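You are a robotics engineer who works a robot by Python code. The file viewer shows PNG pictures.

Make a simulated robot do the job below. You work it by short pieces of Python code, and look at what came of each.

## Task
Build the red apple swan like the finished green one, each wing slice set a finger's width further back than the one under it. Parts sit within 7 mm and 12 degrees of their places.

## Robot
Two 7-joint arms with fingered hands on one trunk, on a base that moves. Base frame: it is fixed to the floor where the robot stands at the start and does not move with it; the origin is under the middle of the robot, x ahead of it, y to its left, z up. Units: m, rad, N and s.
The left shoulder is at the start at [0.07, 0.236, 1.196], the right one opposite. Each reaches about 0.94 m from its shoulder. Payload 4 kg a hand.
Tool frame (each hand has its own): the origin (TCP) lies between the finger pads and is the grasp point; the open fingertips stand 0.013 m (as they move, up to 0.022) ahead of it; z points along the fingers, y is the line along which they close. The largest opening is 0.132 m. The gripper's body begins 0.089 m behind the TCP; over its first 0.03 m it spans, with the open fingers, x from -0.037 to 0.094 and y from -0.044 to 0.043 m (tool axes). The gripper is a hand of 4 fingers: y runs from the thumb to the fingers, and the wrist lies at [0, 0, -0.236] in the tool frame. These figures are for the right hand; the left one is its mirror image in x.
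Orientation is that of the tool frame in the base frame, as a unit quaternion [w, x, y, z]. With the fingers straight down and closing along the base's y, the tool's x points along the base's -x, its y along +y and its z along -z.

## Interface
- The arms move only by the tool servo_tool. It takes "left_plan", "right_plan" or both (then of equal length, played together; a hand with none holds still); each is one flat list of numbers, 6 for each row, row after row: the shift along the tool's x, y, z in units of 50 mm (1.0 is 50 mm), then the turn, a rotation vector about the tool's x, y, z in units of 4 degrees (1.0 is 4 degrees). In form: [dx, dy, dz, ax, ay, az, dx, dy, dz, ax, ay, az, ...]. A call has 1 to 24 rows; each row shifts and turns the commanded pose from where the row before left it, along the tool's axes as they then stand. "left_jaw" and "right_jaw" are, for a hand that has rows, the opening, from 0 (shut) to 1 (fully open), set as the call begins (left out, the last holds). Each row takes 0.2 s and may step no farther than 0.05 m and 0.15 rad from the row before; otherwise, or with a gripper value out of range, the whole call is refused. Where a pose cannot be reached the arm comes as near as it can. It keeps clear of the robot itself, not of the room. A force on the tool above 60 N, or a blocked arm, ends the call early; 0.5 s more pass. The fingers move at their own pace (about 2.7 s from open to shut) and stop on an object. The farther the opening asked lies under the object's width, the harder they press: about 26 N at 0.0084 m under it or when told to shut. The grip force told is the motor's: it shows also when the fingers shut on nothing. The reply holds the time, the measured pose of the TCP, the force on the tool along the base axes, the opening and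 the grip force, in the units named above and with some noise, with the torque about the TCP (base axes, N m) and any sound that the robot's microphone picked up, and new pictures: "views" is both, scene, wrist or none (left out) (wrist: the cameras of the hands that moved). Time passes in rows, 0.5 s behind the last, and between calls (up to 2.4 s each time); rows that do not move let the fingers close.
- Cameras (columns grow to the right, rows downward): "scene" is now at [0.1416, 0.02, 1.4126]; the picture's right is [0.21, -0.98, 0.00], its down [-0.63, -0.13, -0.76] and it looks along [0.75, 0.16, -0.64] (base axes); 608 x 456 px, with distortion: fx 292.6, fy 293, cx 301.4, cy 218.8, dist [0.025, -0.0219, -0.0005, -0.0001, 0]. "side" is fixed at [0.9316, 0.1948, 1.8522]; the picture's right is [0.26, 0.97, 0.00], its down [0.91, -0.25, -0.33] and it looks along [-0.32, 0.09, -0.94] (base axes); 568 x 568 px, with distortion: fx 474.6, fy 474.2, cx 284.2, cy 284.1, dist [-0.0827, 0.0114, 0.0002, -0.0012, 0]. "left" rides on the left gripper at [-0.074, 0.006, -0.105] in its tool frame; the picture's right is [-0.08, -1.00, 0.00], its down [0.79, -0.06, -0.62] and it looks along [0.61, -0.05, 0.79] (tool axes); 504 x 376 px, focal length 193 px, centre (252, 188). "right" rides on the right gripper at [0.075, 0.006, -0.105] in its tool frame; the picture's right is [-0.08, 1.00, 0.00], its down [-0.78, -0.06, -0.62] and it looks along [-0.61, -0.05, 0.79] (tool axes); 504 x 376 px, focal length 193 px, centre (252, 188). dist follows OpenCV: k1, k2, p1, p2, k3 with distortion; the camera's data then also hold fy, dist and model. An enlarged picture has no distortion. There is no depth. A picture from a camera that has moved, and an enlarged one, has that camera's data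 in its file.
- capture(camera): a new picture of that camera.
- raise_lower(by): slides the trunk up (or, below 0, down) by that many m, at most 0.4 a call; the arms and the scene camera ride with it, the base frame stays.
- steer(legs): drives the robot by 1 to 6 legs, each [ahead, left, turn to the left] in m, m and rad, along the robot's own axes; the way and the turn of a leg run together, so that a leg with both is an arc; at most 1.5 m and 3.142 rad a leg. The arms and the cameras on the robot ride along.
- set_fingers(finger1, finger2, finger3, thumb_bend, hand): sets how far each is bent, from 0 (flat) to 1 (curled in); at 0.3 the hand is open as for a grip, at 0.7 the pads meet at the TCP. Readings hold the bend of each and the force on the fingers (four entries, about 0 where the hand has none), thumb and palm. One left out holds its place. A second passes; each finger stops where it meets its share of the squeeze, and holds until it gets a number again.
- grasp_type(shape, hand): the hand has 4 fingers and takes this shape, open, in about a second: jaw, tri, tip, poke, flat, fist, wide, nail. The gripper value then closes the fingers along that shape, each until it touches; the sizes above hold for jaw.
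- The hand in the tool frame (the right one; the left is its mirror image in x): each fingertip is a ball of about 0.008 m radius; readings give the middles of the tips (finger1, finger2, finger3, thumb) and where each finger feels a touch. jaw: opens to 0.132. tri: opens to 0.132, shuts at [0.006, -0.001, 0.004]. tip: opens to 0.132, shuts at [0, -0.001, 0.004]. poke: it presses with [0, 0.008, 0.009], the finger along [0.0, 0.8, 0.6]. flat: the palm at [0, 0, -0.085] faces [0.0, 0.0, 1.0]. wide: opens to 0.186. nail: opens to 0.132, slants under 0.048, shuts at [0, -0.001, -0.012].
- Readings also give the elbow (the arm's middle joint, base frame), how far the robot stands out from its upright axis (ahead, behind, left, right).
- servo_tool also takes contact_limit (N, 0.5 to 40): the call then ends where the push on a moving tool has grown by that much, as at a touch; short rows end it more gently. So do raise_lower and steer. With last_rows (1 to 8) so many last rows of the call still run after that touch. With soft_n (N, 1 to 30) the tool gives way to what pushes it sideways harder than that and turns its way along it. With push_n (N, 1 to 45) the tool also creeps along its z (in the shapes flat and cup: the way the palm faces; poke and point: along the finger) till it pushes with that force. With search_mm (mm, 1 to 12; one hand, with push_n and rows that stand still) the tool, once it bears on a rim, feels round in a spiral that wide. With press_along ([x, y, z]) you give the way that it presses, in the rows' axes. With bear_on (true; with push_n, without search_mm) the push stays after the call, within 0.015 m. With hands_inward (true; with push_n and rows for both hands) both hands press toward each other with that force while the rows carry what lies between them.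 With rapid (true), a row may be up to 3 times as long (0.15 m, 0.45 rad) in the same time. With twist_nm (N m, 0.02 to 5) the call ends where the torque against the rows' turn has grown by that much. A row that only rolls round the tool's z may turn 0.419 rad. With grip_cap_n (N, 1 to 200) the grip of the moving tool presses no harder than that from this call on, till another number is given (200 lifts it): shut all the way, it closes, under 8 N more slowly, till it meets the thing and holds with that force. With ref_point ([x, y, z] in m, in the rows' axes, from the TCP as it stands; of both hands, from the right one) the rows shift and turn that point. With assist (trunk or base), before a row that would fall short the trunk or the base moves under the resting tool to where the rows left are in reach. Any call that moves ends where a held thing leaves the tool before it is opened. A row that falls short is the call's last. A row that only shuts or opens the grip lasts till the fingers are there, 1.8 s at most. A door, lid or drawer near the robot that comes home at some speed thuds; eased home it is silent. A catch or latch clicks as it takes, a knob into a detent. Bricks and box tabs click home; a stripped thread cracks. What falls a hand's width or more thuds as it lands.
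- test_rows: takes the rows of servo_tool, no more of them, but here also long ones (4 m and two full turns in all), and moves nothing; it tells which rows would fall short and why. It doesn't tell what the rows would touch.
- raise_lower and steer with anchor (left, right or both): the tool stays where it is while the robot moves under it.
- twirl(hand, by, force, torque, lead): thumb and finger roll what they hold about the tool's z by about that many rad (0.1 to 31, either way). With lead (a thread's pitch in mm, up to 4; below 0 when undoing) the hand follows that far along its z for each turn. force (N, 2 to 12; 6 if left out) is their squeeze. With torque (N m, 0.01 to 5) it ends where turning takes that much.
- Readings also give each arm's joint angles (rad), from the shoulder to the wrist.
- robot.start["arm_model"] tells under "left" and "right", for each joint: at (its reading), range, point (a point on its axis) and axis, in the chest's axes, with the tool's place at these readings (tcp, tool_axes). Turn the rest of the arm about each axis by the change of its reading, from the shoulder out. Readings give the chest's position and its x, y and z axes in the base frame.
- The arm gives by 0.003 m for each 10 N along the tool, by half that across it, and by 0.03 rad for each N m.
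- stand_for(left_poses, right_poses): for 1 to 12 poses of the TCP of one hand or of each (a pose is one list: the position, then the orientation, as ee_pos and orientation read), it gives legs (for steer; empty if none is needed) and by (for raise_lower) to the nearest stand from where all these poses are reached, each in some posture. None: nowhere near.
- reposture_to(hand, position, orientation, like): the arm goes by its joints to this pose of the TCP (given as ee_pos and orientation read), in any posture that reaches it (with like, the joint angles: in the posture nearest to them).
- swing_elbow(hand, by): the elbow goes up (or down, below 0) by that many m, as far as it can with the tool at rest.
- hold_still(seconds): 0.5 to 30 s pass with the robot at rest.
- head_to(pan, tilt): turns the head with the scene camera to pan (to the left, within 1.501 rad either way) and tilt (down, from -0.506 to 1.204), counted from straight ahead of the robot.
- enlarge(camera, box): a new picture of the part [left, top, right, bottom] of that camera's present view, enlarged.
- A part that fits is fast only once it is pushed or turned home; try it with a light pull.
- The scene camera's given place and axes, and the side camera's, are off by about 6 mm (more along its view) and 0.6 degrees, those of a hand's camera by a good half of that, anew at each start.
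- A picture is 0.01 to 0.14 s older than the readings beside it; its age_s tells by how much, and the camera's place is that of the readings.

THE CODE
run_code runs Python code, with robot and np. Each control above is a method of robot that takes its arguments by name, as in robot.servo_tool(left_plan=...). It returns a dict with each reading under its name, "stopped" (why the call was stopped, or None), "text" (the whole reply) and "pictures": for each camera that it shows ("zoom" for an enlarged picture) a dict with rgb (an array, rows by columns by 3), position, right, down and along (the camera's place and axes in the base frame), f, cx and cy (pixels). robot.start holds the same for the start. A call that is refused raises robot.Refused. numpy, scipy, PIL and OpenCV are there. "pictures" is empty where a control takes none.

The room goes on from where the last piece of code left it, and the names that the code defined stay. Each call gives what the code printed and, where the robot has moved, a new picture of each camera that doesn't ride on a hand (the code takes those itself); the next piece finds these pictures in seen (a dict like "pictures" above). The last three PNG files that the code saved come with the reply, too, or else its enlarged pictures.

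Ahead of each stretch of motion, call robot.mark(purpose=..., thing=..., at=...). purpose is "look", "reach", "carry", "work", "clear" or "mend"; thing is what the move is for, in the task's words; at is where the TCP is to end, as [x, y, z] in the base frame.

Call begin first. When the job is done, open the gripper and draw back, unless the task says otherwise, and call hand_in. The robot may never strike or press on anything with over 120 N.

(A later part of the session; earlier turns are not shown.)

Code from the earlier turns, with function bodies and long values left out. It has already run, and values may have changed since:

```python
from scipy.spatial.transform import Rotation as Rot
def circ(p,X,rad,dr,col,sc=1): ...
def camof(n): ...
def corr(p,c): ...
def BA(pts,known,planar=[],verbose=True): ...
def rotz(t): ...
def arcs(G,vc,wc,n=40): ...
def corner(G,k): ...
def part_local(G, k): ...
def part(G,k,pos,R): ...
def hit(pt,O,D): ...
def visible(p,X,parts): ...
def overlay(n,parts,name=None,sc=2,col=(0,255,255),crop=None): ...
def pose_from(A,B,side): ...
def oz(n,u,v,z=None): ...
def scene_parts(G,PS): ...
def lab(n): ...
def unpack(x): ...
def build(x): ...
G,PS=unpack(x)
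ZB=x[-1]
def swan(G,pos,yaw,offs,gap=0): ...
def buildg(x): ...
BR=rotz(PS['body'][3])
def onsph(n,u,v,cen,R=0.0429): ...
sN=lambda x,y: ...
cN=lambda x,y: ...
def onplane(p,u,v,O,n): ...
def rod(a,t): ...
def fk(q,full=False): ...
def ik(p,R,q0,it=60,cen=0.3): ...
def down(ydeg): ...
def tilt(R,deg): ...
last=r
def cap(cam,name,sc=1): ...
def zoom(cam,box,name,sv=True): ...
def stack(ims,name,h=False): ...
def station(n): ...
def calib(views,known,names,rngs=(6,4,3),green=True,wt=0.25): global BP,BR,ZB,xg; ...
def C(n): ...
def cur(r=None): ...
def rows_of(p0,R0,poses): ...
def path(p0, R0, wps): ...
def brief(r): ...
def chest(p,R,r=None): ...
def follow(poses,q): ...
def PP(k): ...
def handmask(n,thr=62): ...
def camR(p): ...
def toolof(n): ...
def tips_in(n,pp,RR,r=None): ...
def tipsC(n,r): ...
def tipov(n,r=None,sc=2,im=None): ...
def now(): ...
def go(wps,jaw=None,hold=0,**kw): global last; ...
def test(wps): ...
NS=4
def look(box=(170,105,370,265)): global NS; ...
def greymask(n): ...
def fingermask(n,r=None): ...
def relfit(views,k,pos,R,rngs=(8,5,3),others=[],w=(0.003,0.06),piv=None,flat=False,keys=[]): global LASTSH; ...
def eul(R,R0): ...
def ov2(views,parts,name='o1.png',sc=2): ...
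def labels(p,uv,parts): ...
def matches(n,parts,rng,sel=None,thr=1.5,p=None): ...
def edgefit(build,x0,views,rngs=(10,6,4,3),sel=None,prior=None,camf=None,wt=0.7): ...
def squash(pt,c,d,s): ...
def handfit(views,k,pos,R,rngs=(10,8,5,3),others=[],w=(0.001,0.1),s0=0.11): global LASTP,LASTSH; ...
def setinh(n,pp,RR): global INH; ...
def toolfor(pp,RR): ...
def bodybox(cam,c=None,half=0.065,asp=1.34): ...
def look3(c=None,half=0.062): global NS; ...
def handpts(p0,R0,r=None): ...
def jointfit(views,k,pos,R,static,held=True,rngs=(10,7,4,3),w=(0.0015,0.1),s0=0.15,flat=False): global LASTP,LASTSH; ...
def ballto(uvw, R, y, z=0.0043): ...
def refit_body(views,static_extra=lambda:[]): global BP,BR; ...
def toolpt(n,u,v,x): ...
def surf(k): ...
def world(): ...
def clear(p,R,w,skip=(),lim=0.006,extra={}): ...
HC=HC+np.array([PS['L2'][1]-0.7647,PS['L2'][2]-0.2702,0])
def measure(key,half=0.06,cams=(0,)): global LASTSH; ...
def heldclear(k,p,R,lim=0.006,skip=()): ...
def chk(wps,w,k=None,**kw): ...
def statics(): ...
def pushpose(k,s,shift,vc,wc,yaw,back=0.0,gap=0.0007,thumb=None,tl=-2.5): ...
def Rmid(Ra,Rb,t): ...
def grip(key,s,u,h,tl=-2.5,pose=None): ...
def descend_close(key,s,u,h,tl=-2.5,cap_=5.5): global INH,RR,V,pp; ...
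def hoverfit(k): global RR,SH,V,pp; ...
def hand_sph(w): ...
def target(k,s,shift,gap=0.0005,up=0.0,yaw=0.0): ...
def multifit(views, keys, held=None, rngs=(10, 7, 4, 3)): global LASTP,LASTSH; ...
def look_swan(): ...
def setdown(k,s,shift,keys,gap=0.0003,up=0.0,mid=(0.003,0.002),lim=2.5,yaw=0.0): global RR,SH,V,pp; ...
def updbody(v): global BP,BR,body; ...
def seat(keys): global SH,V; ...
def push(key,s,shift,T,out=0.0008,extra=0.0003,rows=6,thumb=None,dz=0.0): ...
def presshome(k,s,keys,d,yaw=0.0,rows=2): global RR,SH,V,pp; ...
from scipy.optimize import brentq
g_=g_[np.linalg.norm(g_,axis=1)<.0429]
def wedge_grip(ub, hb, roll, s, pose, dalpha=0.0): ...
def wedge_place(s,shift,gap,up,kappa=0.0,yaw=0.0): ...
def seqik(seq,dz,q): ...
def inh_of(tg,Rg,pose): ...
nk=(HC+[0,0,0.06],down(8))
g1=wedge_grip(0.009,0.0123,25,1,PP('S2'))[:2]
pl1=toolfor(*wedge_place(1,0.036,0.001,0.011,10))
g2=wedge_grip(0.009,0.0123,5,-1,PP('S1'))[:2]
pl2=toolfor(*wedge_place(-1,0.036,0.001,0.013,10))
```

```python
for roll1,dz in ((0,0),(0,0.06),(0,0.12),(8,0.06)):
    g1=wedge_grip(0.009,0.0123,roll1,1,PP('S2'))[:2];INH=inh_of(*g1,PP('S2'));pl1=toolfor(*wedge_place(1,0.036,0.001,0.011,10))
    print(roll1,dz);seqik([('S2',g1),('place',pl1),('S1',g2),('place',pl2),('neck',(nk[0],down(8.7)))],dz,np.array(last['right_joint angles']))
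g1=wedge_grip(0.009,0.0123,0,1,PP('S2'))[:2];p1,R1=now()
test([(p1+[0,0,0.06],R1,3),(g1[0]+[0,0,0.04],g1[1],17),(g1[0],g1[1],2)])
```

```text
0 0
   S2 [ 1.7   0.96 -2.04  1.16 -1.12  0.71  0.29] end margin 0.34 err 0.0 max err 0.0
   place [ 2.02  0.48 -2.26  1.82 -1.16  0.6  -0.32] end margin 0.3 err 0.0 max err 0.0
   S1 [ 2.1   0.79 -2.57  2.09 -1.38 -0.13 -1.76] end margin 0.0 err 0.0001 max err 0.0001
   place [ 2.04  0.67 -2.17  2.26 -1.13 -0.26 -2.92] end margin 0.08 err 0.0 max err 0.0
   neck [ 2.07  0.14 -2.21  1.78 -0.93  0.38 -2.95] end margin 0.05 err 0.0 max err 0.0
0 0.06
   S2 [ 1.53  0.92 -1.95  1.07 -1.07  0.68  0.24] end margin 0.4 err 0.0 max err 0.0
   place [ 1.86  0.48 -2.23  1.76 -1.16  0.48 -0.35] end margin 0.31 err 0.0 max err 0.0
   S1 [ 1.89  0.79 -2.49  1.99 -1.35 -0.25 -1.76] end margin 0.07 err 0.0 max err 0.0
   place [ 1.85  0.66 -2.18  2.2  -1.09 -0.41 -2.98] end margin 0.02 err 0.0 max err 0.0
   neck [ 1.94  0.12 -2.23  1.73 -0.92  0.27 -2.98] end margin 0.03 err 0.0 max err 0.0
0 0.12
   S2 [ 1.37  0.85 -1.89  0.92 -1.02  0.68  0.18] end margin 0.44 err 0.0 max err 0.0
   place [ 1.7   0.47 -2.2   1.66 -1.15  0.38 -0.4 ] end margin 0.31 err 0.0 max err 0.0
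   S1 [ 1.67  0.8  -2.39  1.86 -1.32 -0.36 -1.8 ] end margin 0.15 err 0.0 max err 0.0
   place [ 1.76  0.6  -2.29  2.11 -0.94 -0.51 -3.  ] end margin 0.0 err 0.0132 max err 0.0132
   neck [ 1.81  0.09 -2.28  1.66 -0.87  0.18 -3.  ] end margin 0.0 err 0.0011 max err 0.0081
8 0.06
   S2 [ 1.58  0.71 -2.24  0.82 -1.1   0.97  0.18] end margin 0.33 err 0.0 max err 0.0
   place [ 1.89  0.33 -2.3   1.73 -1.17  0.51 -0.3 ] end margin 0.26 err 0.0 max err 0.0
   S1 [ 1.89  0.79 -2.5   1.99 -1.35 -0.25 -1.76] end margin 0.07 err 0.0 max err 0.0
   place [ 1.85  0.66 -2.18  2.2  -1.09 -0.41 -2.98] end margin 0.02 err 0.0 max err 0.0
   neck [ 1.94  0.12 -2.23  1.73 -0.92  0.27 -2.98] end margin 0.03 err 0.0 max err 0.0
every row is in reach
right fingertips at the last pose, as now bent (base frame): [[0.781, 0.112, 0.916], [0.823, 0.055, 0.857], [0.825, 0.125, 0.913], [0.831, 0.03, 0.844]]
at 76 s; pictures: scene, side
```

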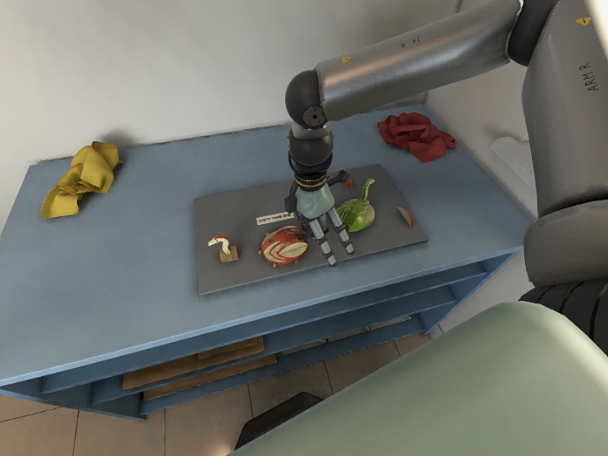

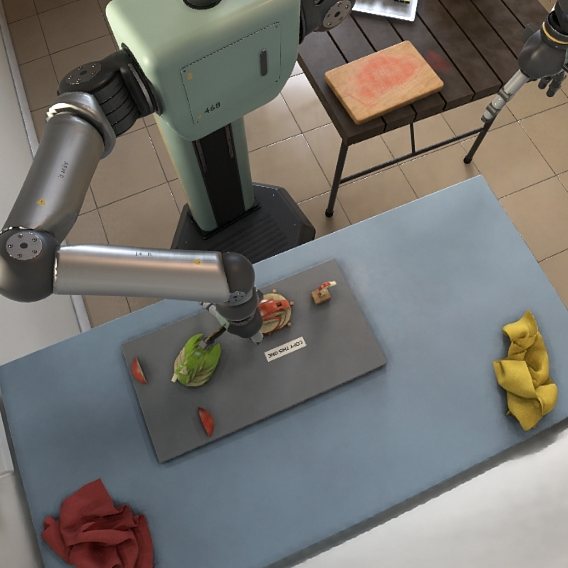

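```python
tg,Rg,op=wedge_grip(0.009,0.0123,0,1,PP('S2'));p1,R1=now()
w=[(p1+BR@np.array([-0.005,-0.001,0.004]),R1,1),(p1+BR@np.array([-0.008,-0.012,0.045]),Rmid(R1,Rg,0.08),2),(np.array([0.79,0.125,ZB+0.085]),Rmid(R1,Rg,0.5),6),(tg+[0.002,0.003,0.045],Rg,7),(tg+[0,0,0.020],Rg,2)]
chk(w,0.012,lim=0.03)
pth=path(p1,R1,w);print(max(np.linalg.norm(Rot.from_matrix(a[1].T@b[1]).as_rotvec()) for a,b in zip(pth[:-1],pth[1:])))
```

```text
clearance {'body': ('ttip', 27.5, 0), 'L1': ('ftip', 24.4, 0), 'L2': ('ttip', 17.2, 0), 'M1': ('ftip', 18.2, 0), 'M2': ('ttip', 6.4, 0), 'board': ('tnail', 12.6, 0), 'S2': ('tnail', 6.7, 17)}
0.1322263944133123
at 76 s; pictures: none, as the robot has not moved
```

```python
robot.mark(purpose='reach',thing='small red wing slice',at=[float(a) for a in tg])
r=go(w,jaw=0.085)
pp,RR,V=measure('S2',0.05);print(tips_in(V[0],pp,RR))
p,R=PP('S2');stack([overlay(v,[part(G,2,p,R)],sc=1) for v in [f'c{NS}_a',f's{NS}_a']],'o2.png',True)
```

```text
t 80.9 stop None p [0.8289 0.0397 0.8744] yaw 107.8 z [-0.1521  0.4695 -0.8697] F [-0.8, 0.6, -0.1] w 0.0096 gf 0.0
  tips [-0.0001, 0.0139, 0.0058] [0.0, -0.0149, 0.0038] ff [0.0, 0.1, 0.0, 0.1, 0.1, 0.0] q [1.696, 0.986, -1.929, 1.182, -1.232, 0.663, 0.255]
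   ["right joints allow a turn about the tool's z of: [2.793, -3.491]"] []
  err mm [ 0.8  0.  -1.6] deg [-0.14  0.01  0.19]
  n 46 median px 0.08 inl 1.0
  offset [ 0.9 -2.1 -0.4 -0. ]
[[-11.8909  15.8548  41.3884]
 [ -8.373   -9.9237  28.8767]]
at 81 s; pictures: scene, side, o1.png, o2.png
```

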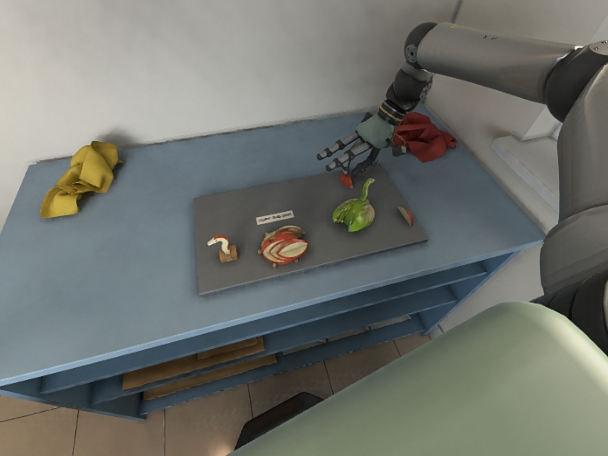

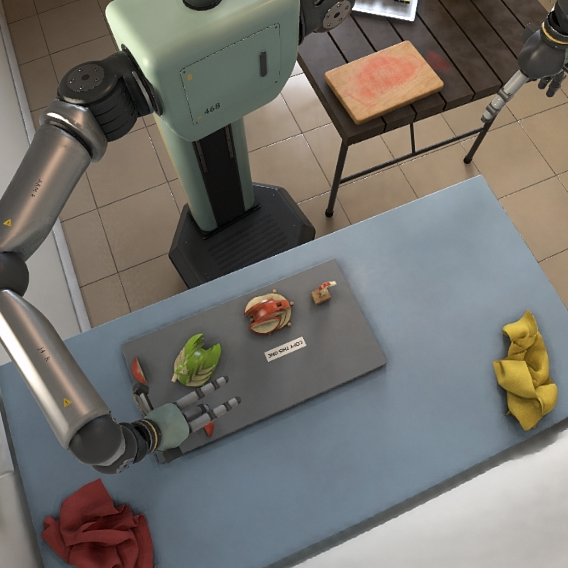

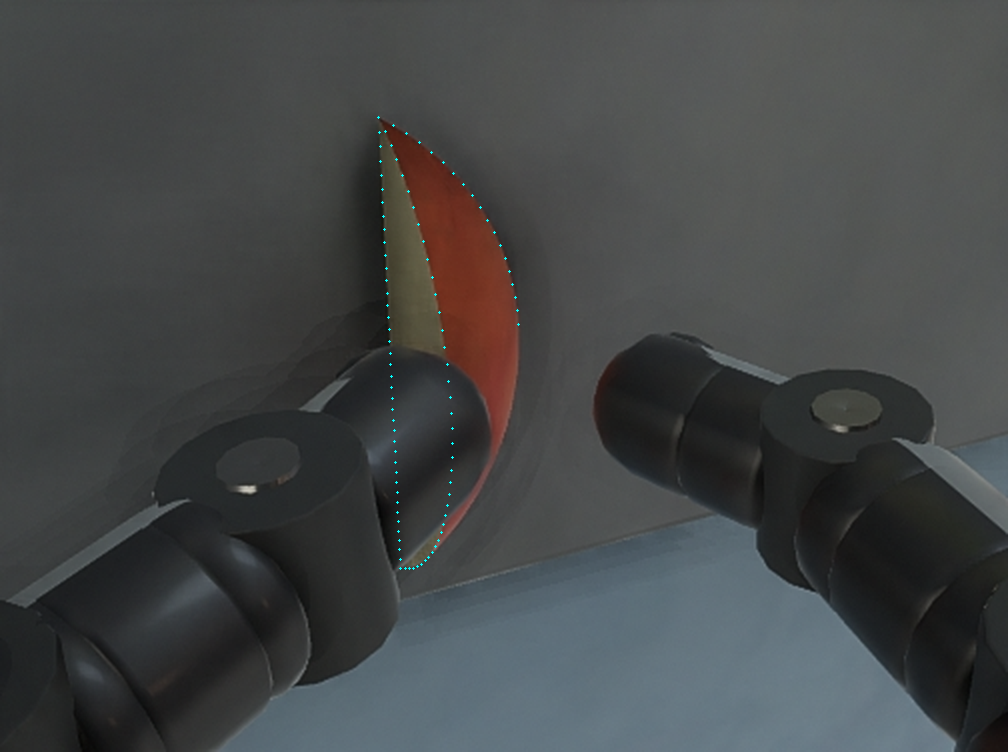

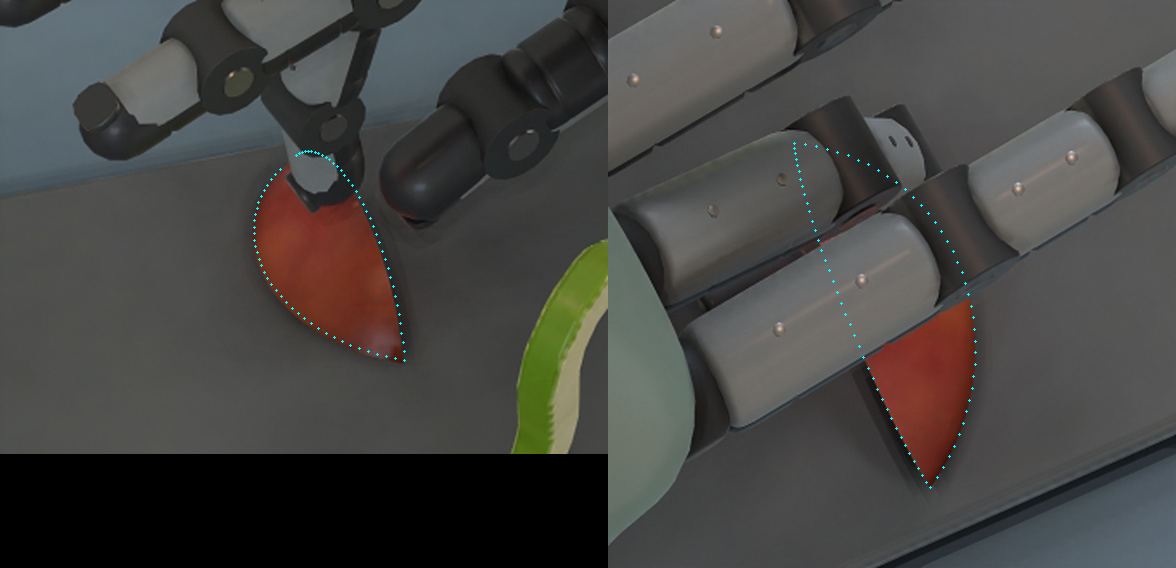

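```python
tg,Rg,op=wedge_grip(0.009,0.0123,0,1,(pp,RR));tg=tg+[0,0,0.0008]
r=go([(tg+[0,0,0.008],Rg,2),(tg,Rg,3)],contact_limit=2.5)
pp,RR,V=measure('S2',0.05);T=tips_in(V[0],pp,RR);print(T)
tg,Rg,op=wedge_grip(0.009,0.0123,0,1,(pp,RR));print('to go',(tg-now()[0])@RR*1000)
tipov(V[0],im=overlay(V[0],[part(G,2,pp,RR)])).save('o1.png')
stack([overlay(v,[part(G,2,*PP('S2'))],sc=2) for v in [f'c{NS}_a']],'o2.png',True)
```

```text
t 82.3 stop None p [0.8265 0.038  0.8563] yaw 107.3 z [-0.1502  0.4716 -0.8689] F [0.4, -0.4, 0.6] w 0.0096 gf 0.1
  tips [-0.0001, 0.0139, 0.0058] [0.0, -0.0149, 0.0038] ff [0.0, 0.0, 0.0, 0.1, 0.1, 0.0] q [1.686, 0.984, -1.976, 1.183, -1.168, 0.677, 0.278]
   ["right joints allow a turn about the tool's z of: [2.793, -3.491]"] []
  err mm [-0.3  1.  -0.4] deg [-0.13  0.06 -0.19]
  n 75 median px 0.09 inl 0.99
  offset [ 1.4 -0.4 -0.6  0.2]
[[-12.8817  13.3506  23.1674]
 [ -9.6478 -12.4594  10.644 ]]
to go [ 0.925   0.4407 -0.6174]
at 82 s; pictures: scene, side, o1.png, o2.png
```

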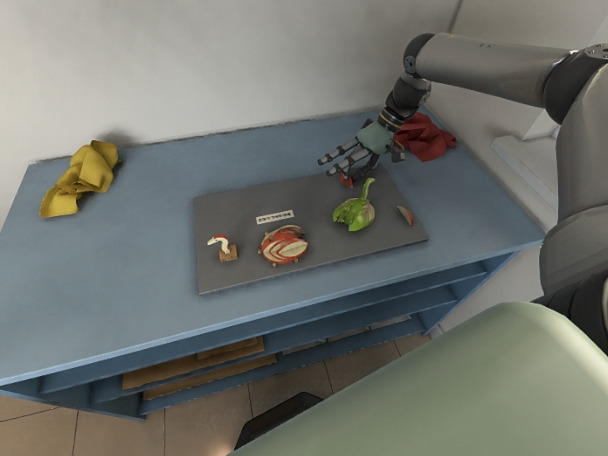

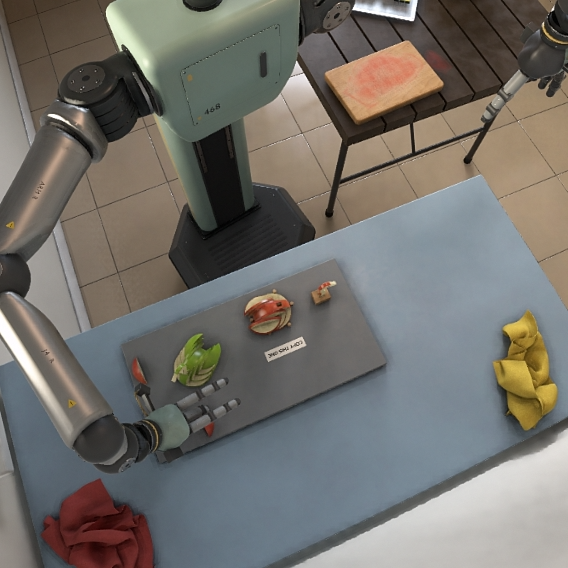

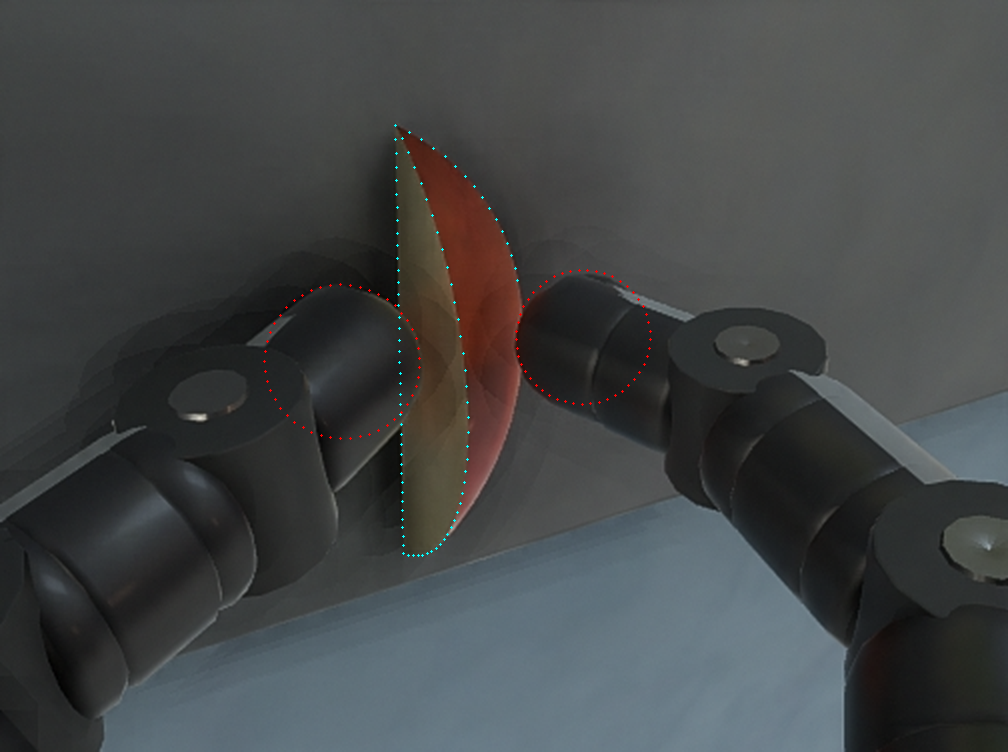

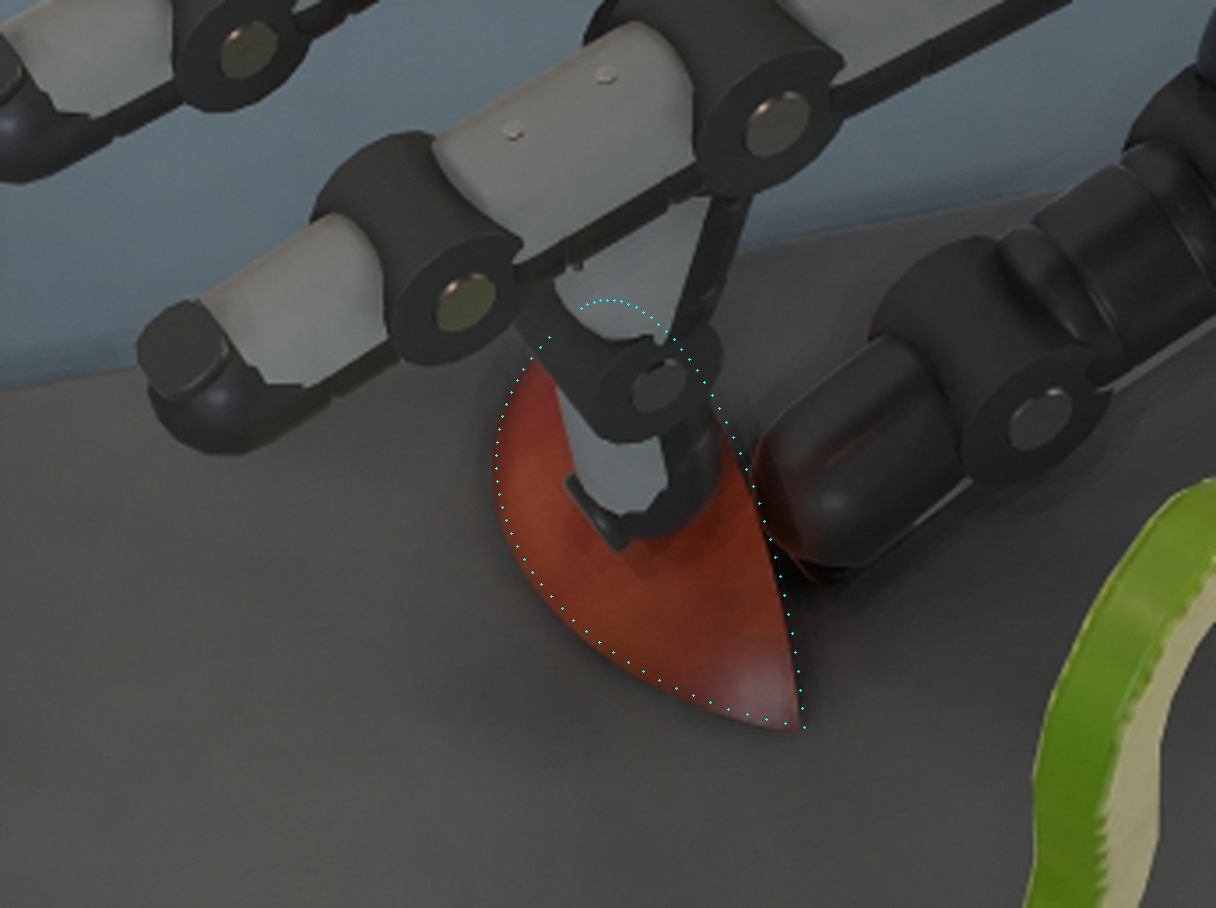

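```python
p1,R1=now();d=np.array([0.0005,0.0002,-0.0004])
r=go([(p1+RR@d,R1,1)],jaw=0,hold=4,grip_cap_n=2.5)
setinh(V[0],pp,RR);INH=(INH[0]-R1.T@RR@d,INH[1])
def inhand(k,s0=0.08,cams=2):
    global V,pp,RR
    p1,R1=now();V=look3(p1+R1@(INH[0]+INH[1]@np.array([0,0.008,0.008])),0.05);p1,R1=toolof(V[0])
    pp,RR=handfit(V[:cams],k,p1+R1@INH[0],R1@INH[1],s0=s0,w=(0.0015,0.1));print(tips_in(V[0],pp,RR).round(1).tolist(),'z',round((pp[2]-ZB)*1000,1),'up',RR[2].round(3));ov2(V[:2],LASTP);setinh(V[0],pp,RR)
inhand(2)
```

```text
t 83.6 stop None p [0.8285 0.0382 0.8566] yaw 107.4 z [-0.1483  0.472  -0.869 ] F [-0.8, -0.1, 0.6] w 0.0 gf 2.4
  tips [-0.0001, 0.0071, 0.005] [0.0002, -0.0091, 0.0031] ff [0.1, 1.9, 0.1, 0.0, 1.4, 0.0] q [1.686, 0.981, -1.976, 1.176, -1.169, 0.679, 0.276]
   ["right joints allow a turn about the tool's z of: [2.793, -3.491]"] ['right_touch: [-, [-0.0007, -0.0003, 0.0084], -, [-0.0014, -0.002, 0.0069]]']
  err mm [ 0.9 -2.2  0.8] deg [-0.01 -0.05 -0.07]
  n 74 median px 0.16 inl 0.93
  squeeze 0.055 shift [ 0.2  0.2 -1.6] turn [ 1.5 -0.2  1.3] views [ 0.9 -0.6  1.1]
[[-11.6, 7.2, 21.6], [-10.3, -7.9, 15.6]] z -1.4 up [0.005 0.027 1.   ]
at 84 s; pictures: scene, side, o1.png
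```

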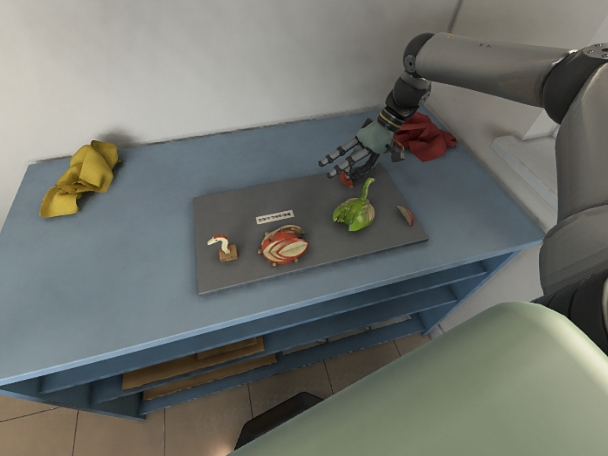

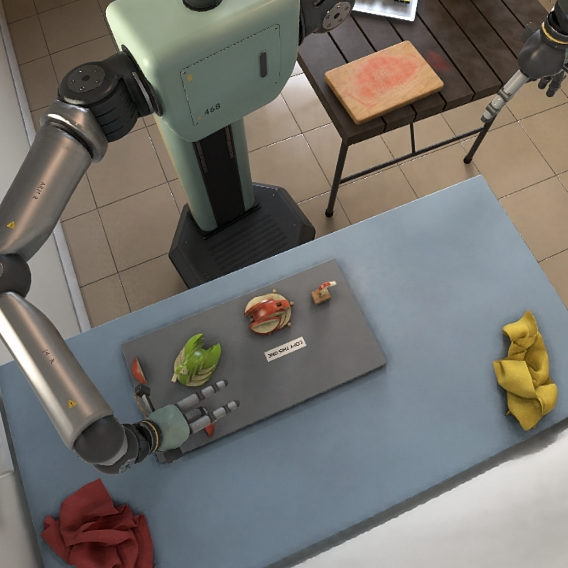

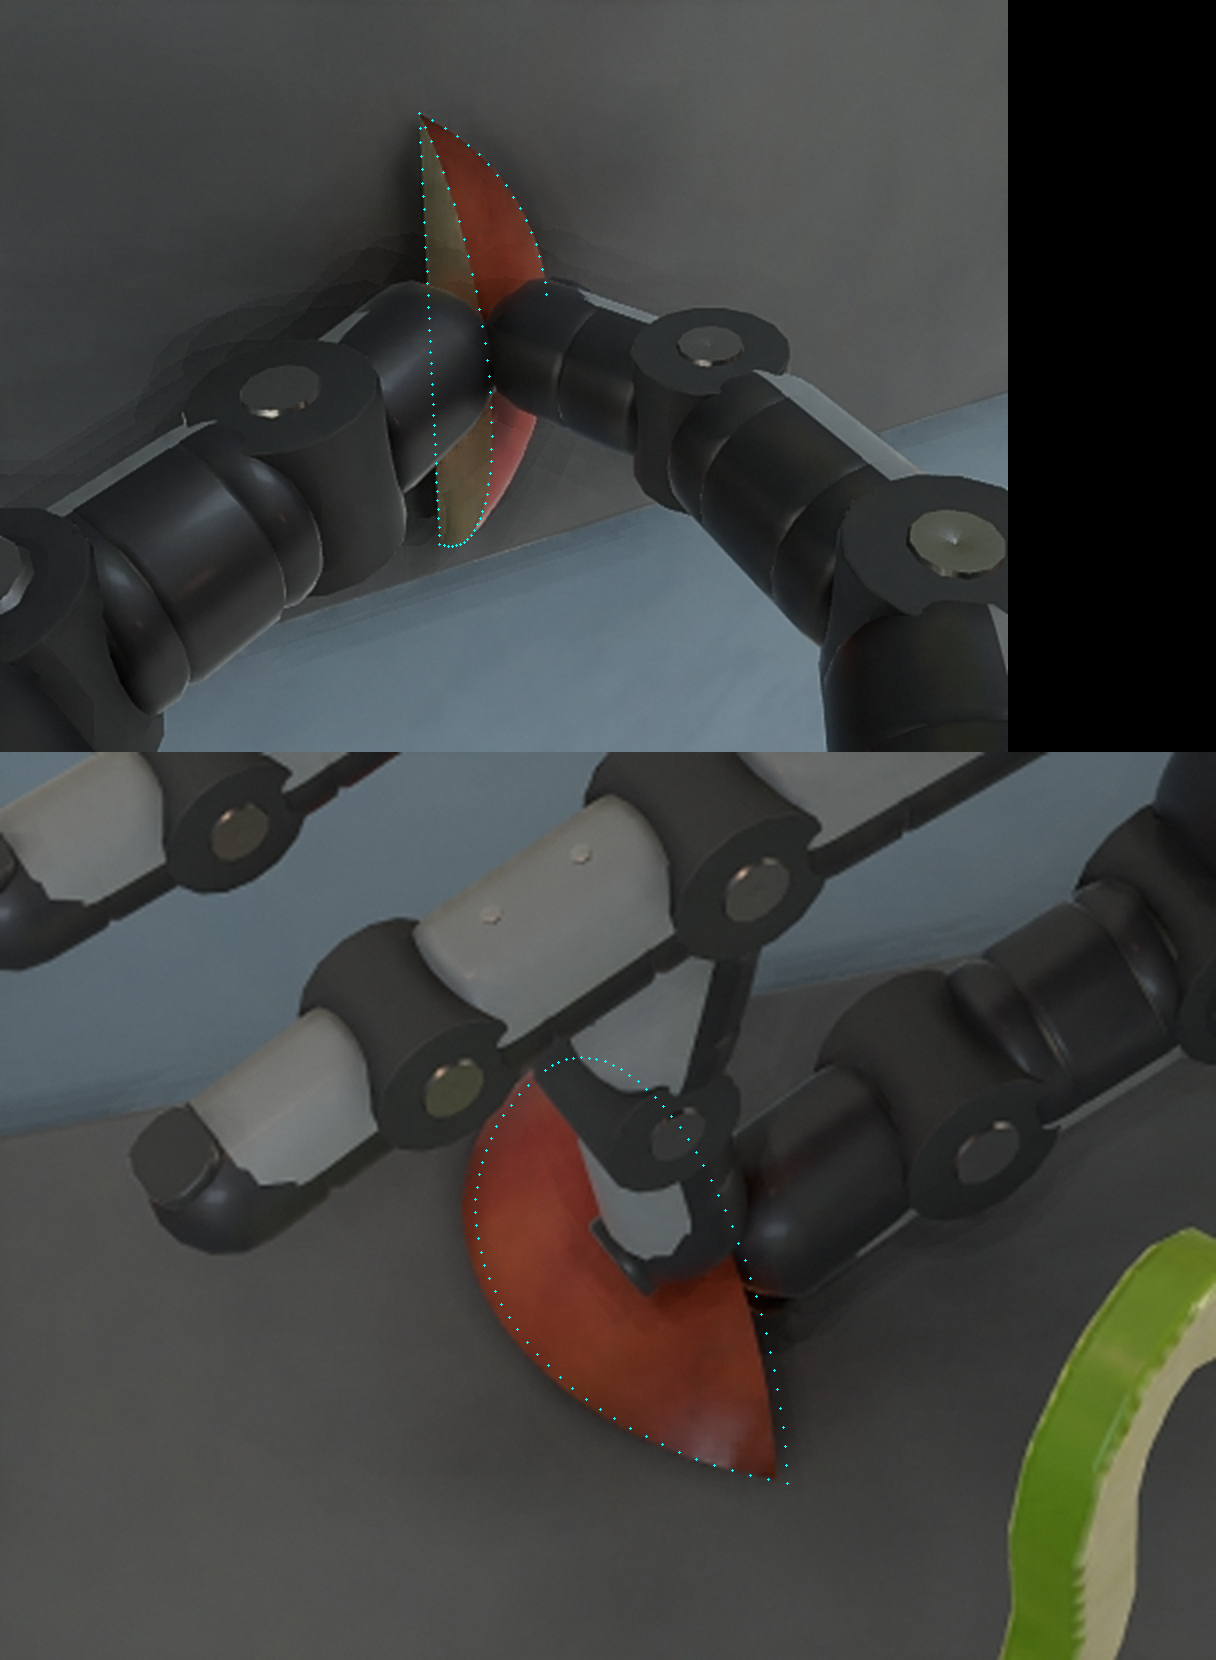

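```python
p1,R1=now()
robot.mark(purpose='carry',thing='small red wing slice',at=[0.633,0.19,0.885])
r=go([(p1+[0,0,0.006],R1,2)])
inhand(2,0.055)
```

```text
t 84.5 stop None p [0.8287 0.0393 0.8619] yaw 107.4 z [-0.1483  0.472  -0.869 ] F [0.6, 0.2, 0.7] w 0.0 gf 2.9
  tips [0.0002, 0.0039, 0.0046] [0.0002, -0.0091, 0.0031] ff [0.0, 0.0, 0.0, 0.1, 0.0, 0.0] q [1.698, 0.986, -1.974, 1.185, -1.182, 0.679, 0.278]
   ["right joints allow a turn about the tool's z of: [2.793, -3.491]"] []
  err mm [-1.8  0.8  0.5] deg [-0.09 -0.01  0.03]
  n 57 median px 0.27 inl 0.98
  squeeze 0.042 shift [ 0.9 -1.4 -0.7] turn [-2.1  5.   0.6] views [-0.2  0.1 -0.2]
[[-12.6, 5.5, 21.2], [-11.0, -6.4, 16.0]] z 3.5 up [-0.082 -0.011  0.997]
at 84 s; pictures: scene, side, o1.png
```

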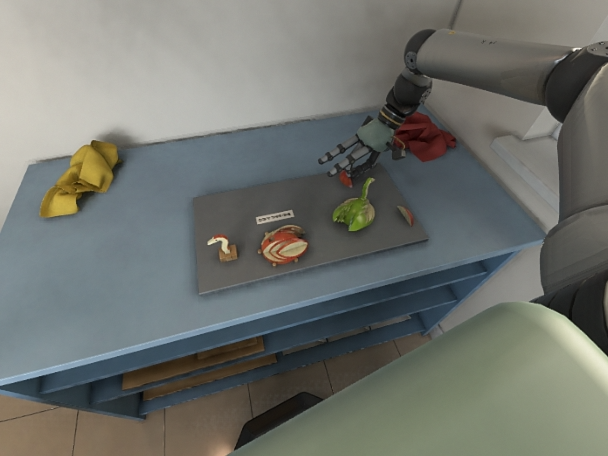

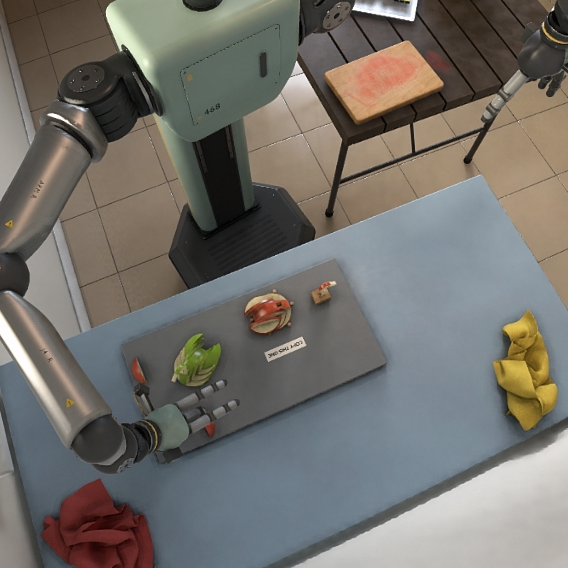

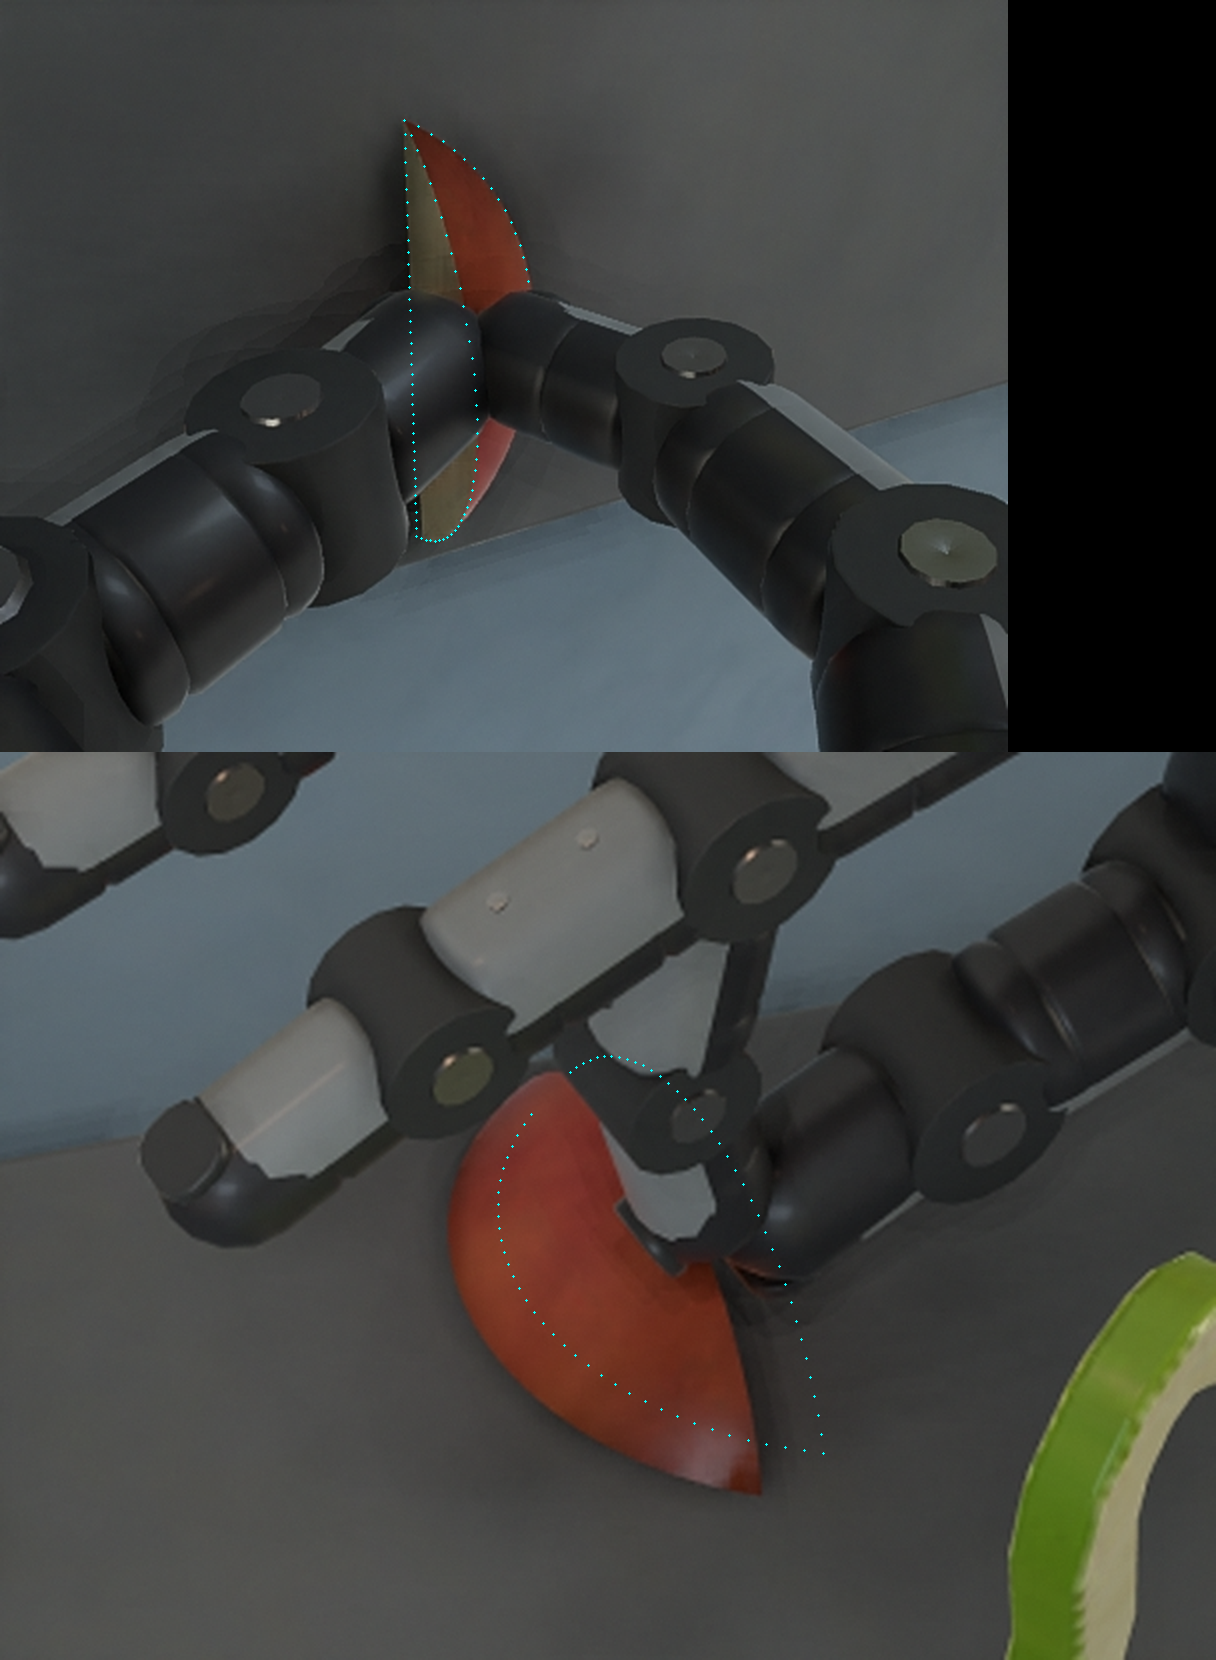

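```python
def refind(key,views,guess):
    p,R=PP(key);p=p+guess
    def build(x): return [part(G,PS[key][0],p+[x[0],x[1],0],rotz(x[2])@R)]
    x=edgefit(build,np.zeros(3),views,rngs=(20,12,7,4,3),prior=lambda x:x/np.array([.004,.004,.1]))
    PS[key][1:]=[p[0]+x[0],p[1]+x[1],PS[key][3]+x[2]];print(key,np.array(PS[key][1:3]),np.degrees(PS[key][3]).round(1))
    stack([overlay(v,build(x),sc=1) for v in views],'o1.png',True)
print(PS['S2']);refind('S2',V,np.array([0,0.004,0]))
p,R=PP('S2');p1,R1=now();yw=np.degrees(PS['S2'][3])+270;c=p+R@np.array([0,0.009,0])
w=[(p1+[0.002,0,0.04],Rmid(R1,down(115),0.3),2),(np.array([0.83,0.075,ZB+0.11]),down(150),6),(np.array([0.83,0.08,ZB+0.12]),down(200),6),(np.array([0.835,0.065,ZB+0.10]),down(245),6),(c+[0,0,0.062],down(yw),4)]
pth=path(p1,R1,w);print(max(np.linalg.norm(Rot.from_matrix(a[1].T@b[1]).as_rotvec()) for a,b in zip([(p1,R1)]+pth[:-1],pth)))
chk(w,0.002,lim=0.03)
```

```text
[2, np.float64(0.8388235172128058), np.float64(0.04225271529836791), np.float64(0.17155615138724814)]
  n 77 median px 0.71 inl 0.88
S2 [0.8403 0.0443] 10.2
0.1537980119556571
  clearance {'S2': ('tnail', 15.8, 0), 'gneck': ('s3tip', 13.8, 16)}
at 84 s; pictures: o1.png
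```

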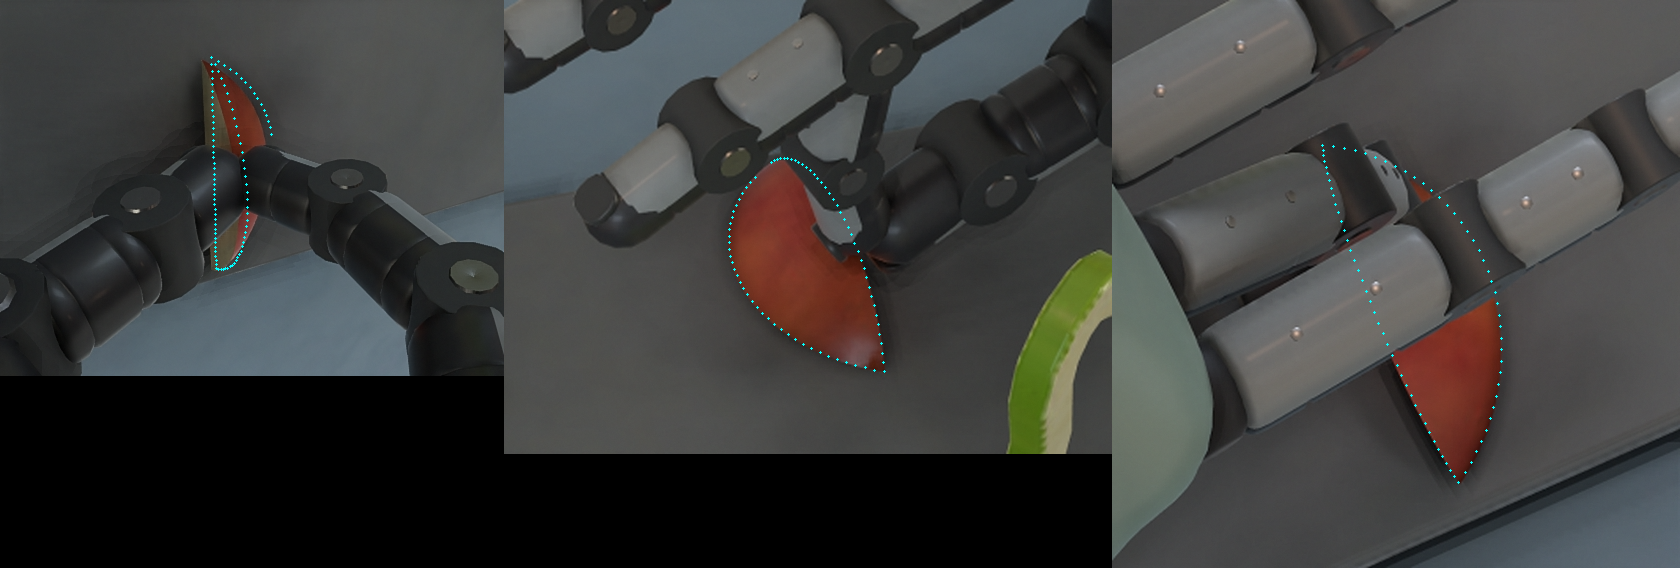

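```python
robot.mark(purpose='mend',thing='small red wing slice',at=[float(c[0]),float(c[1]),ZB+0.004])
w=[(p1+[0.002,0,0.04],Rmid(R1,down(115),0.3),2),(np.array([0.835,0.08,ZB+0.115]),down(150),6),(np.array([0.838,0.085,ZB+0.125]),down(195),6)]
chk(w,0.002,lim=0.03);r=go(w,jaw=0.3)
last=robot.grasp_type(shape='nail',hand='right');brief(last);print(last['right_fingertips'])
w=[(np.array([0.842,0.075,ZB+0.115]),down(243),6),(c+[0,0,0.05],down(yw),6)]
chk(w,0.1,lim=0.03);r=go(w,jaw=0.27);print(last['right_fingertips'],last['right_bend'])
cap('right','r_x',2)
```

```text
clearance {'S2': ('tnail', 15.6, 0), 'gneck': ('s1tip', 26.2, 13)}
t 87.7 stop None p [0.8368 0.0862 0.9609] yaw 195.0 z [-0.0016  0.0012 -1.    ] F [-0.1, -0.1, -1.1] w 0.0385 gf 0.1
  tips [0.0005, 0.0279, 0.0059] [0.0004, -0.0285, 0.0043] ff [0.1, 0.0, 0.1, 0.0, 0.0, 0.1] q [2.11, 0.681, -2.278, 1.421, -1.288, 0.457, -0.86]
   ["right joints allow a turn about the tool's z of: [3.84, -2.269]"] []
  err mm [0.1 0.5 0.1] deg [ 0.13 -0.01 -0.01]
t 88.6 stop None p [0.8368 0.0862 0.9608] yaw 194.8 z [-0.0028 -0.0004 -1.    ] F [-0.7, -0.2, 0.1] w 0.1319 gf 0.1
  tips [-0.0001, 0.0729, 0.0068] [0.0001, -0.0722, 0.0048] ff [0.0, 0.0, 0.0, 0.0, 0.0, 0.0] q [2.11, 0.681, -2.278, 1.421, -1.288, 0.457, -0.857]
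[[0.0231, 0.1028, -0.012], [-0.0001, 0.0729, 0.0068], [-0.0236, 0.0989, -0.0083], [0.0001, -0.0722, 0.0048]]
  clearance {'gneck': ('s3tip', 23.7, 2)}
t 91.5 stop None p [0.8371 0.0535 0.8855] yaw 280.6 z [ 0.0058  0.0025 -1.    ] F [-0.2, -0.1, -0.9] w 0.0374 gf 0.1
  tips [0.0004, 0.0262, -0.0108] [0.0001, -0.0301, -0.0118] ff [0.1, 0.0, 0.1, 0.0, 0.0, 0.1] q [1.988, 0.766, -2.292, 1.445, -1.18, 0.342, -2.37]
   ["right joints allow a turn about the tool's z of: [5.411, -0.698]"] []
  err mm [-0.2 -0.9  1. ] deg [ 0.25 -0.25  0.26]
[[0.0229, 0.1009, -0.0092], [0.0004, 0.0262, -0.0108], [-0.023, 0.0968, -0.0068], [0.0001, -0.0301, -0.0118]] [0.02, 0.64, 0.06, 0.45]
at 92 s; pictures: scene, side, r_x.png
```

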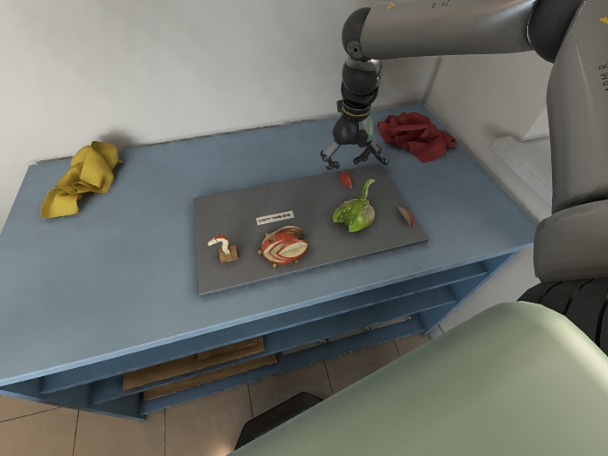

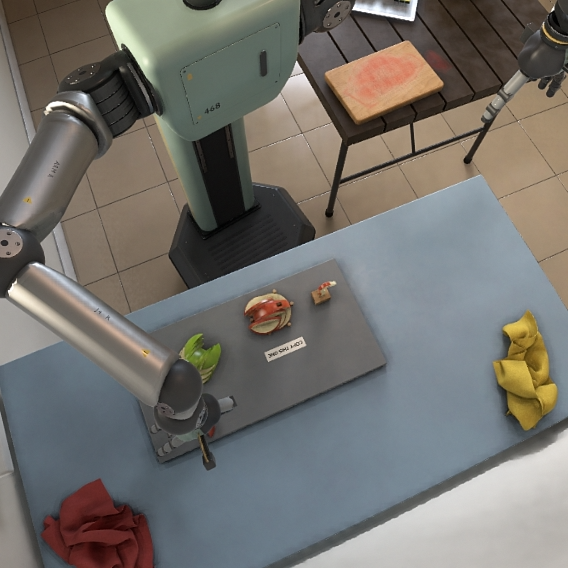

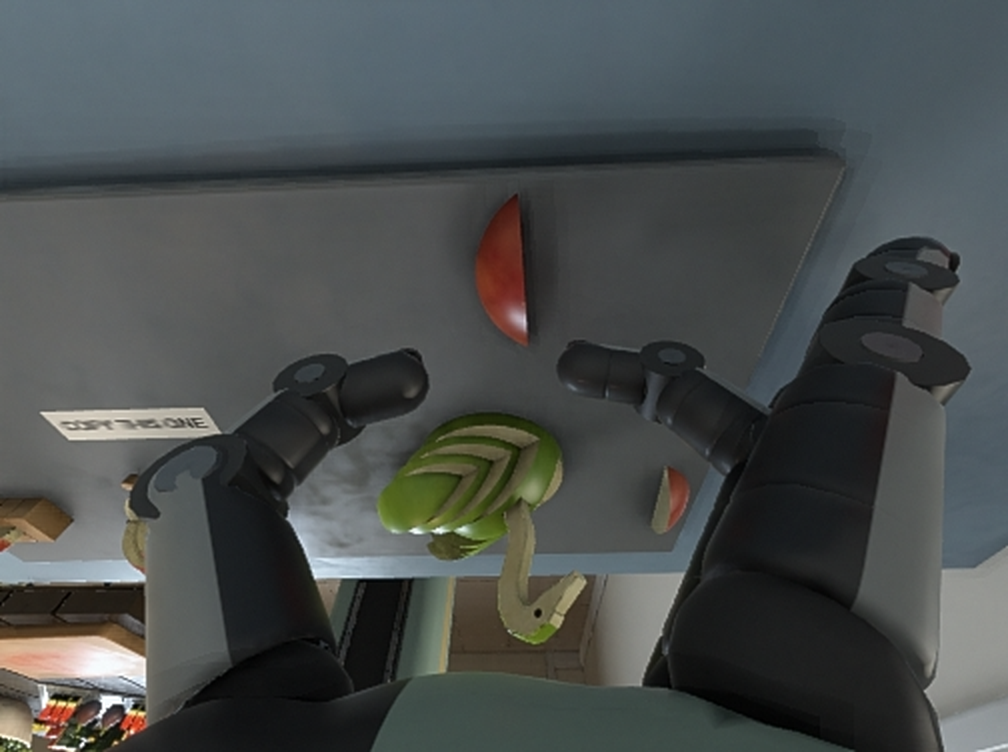

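```python
zoom('scene',[315,140,391,197],'c_n',False);zoom('right',[125,150,235,232],'r_n1',False);zoom('right',[260,150,370,232],'r_n2',False)
stack([tipov('r_n1'),tipov('r_n2')],'o1.png');tipov('c_n').save('o2.png')
```

```text
at 92 s; pictures: o1.png, o2.png
```

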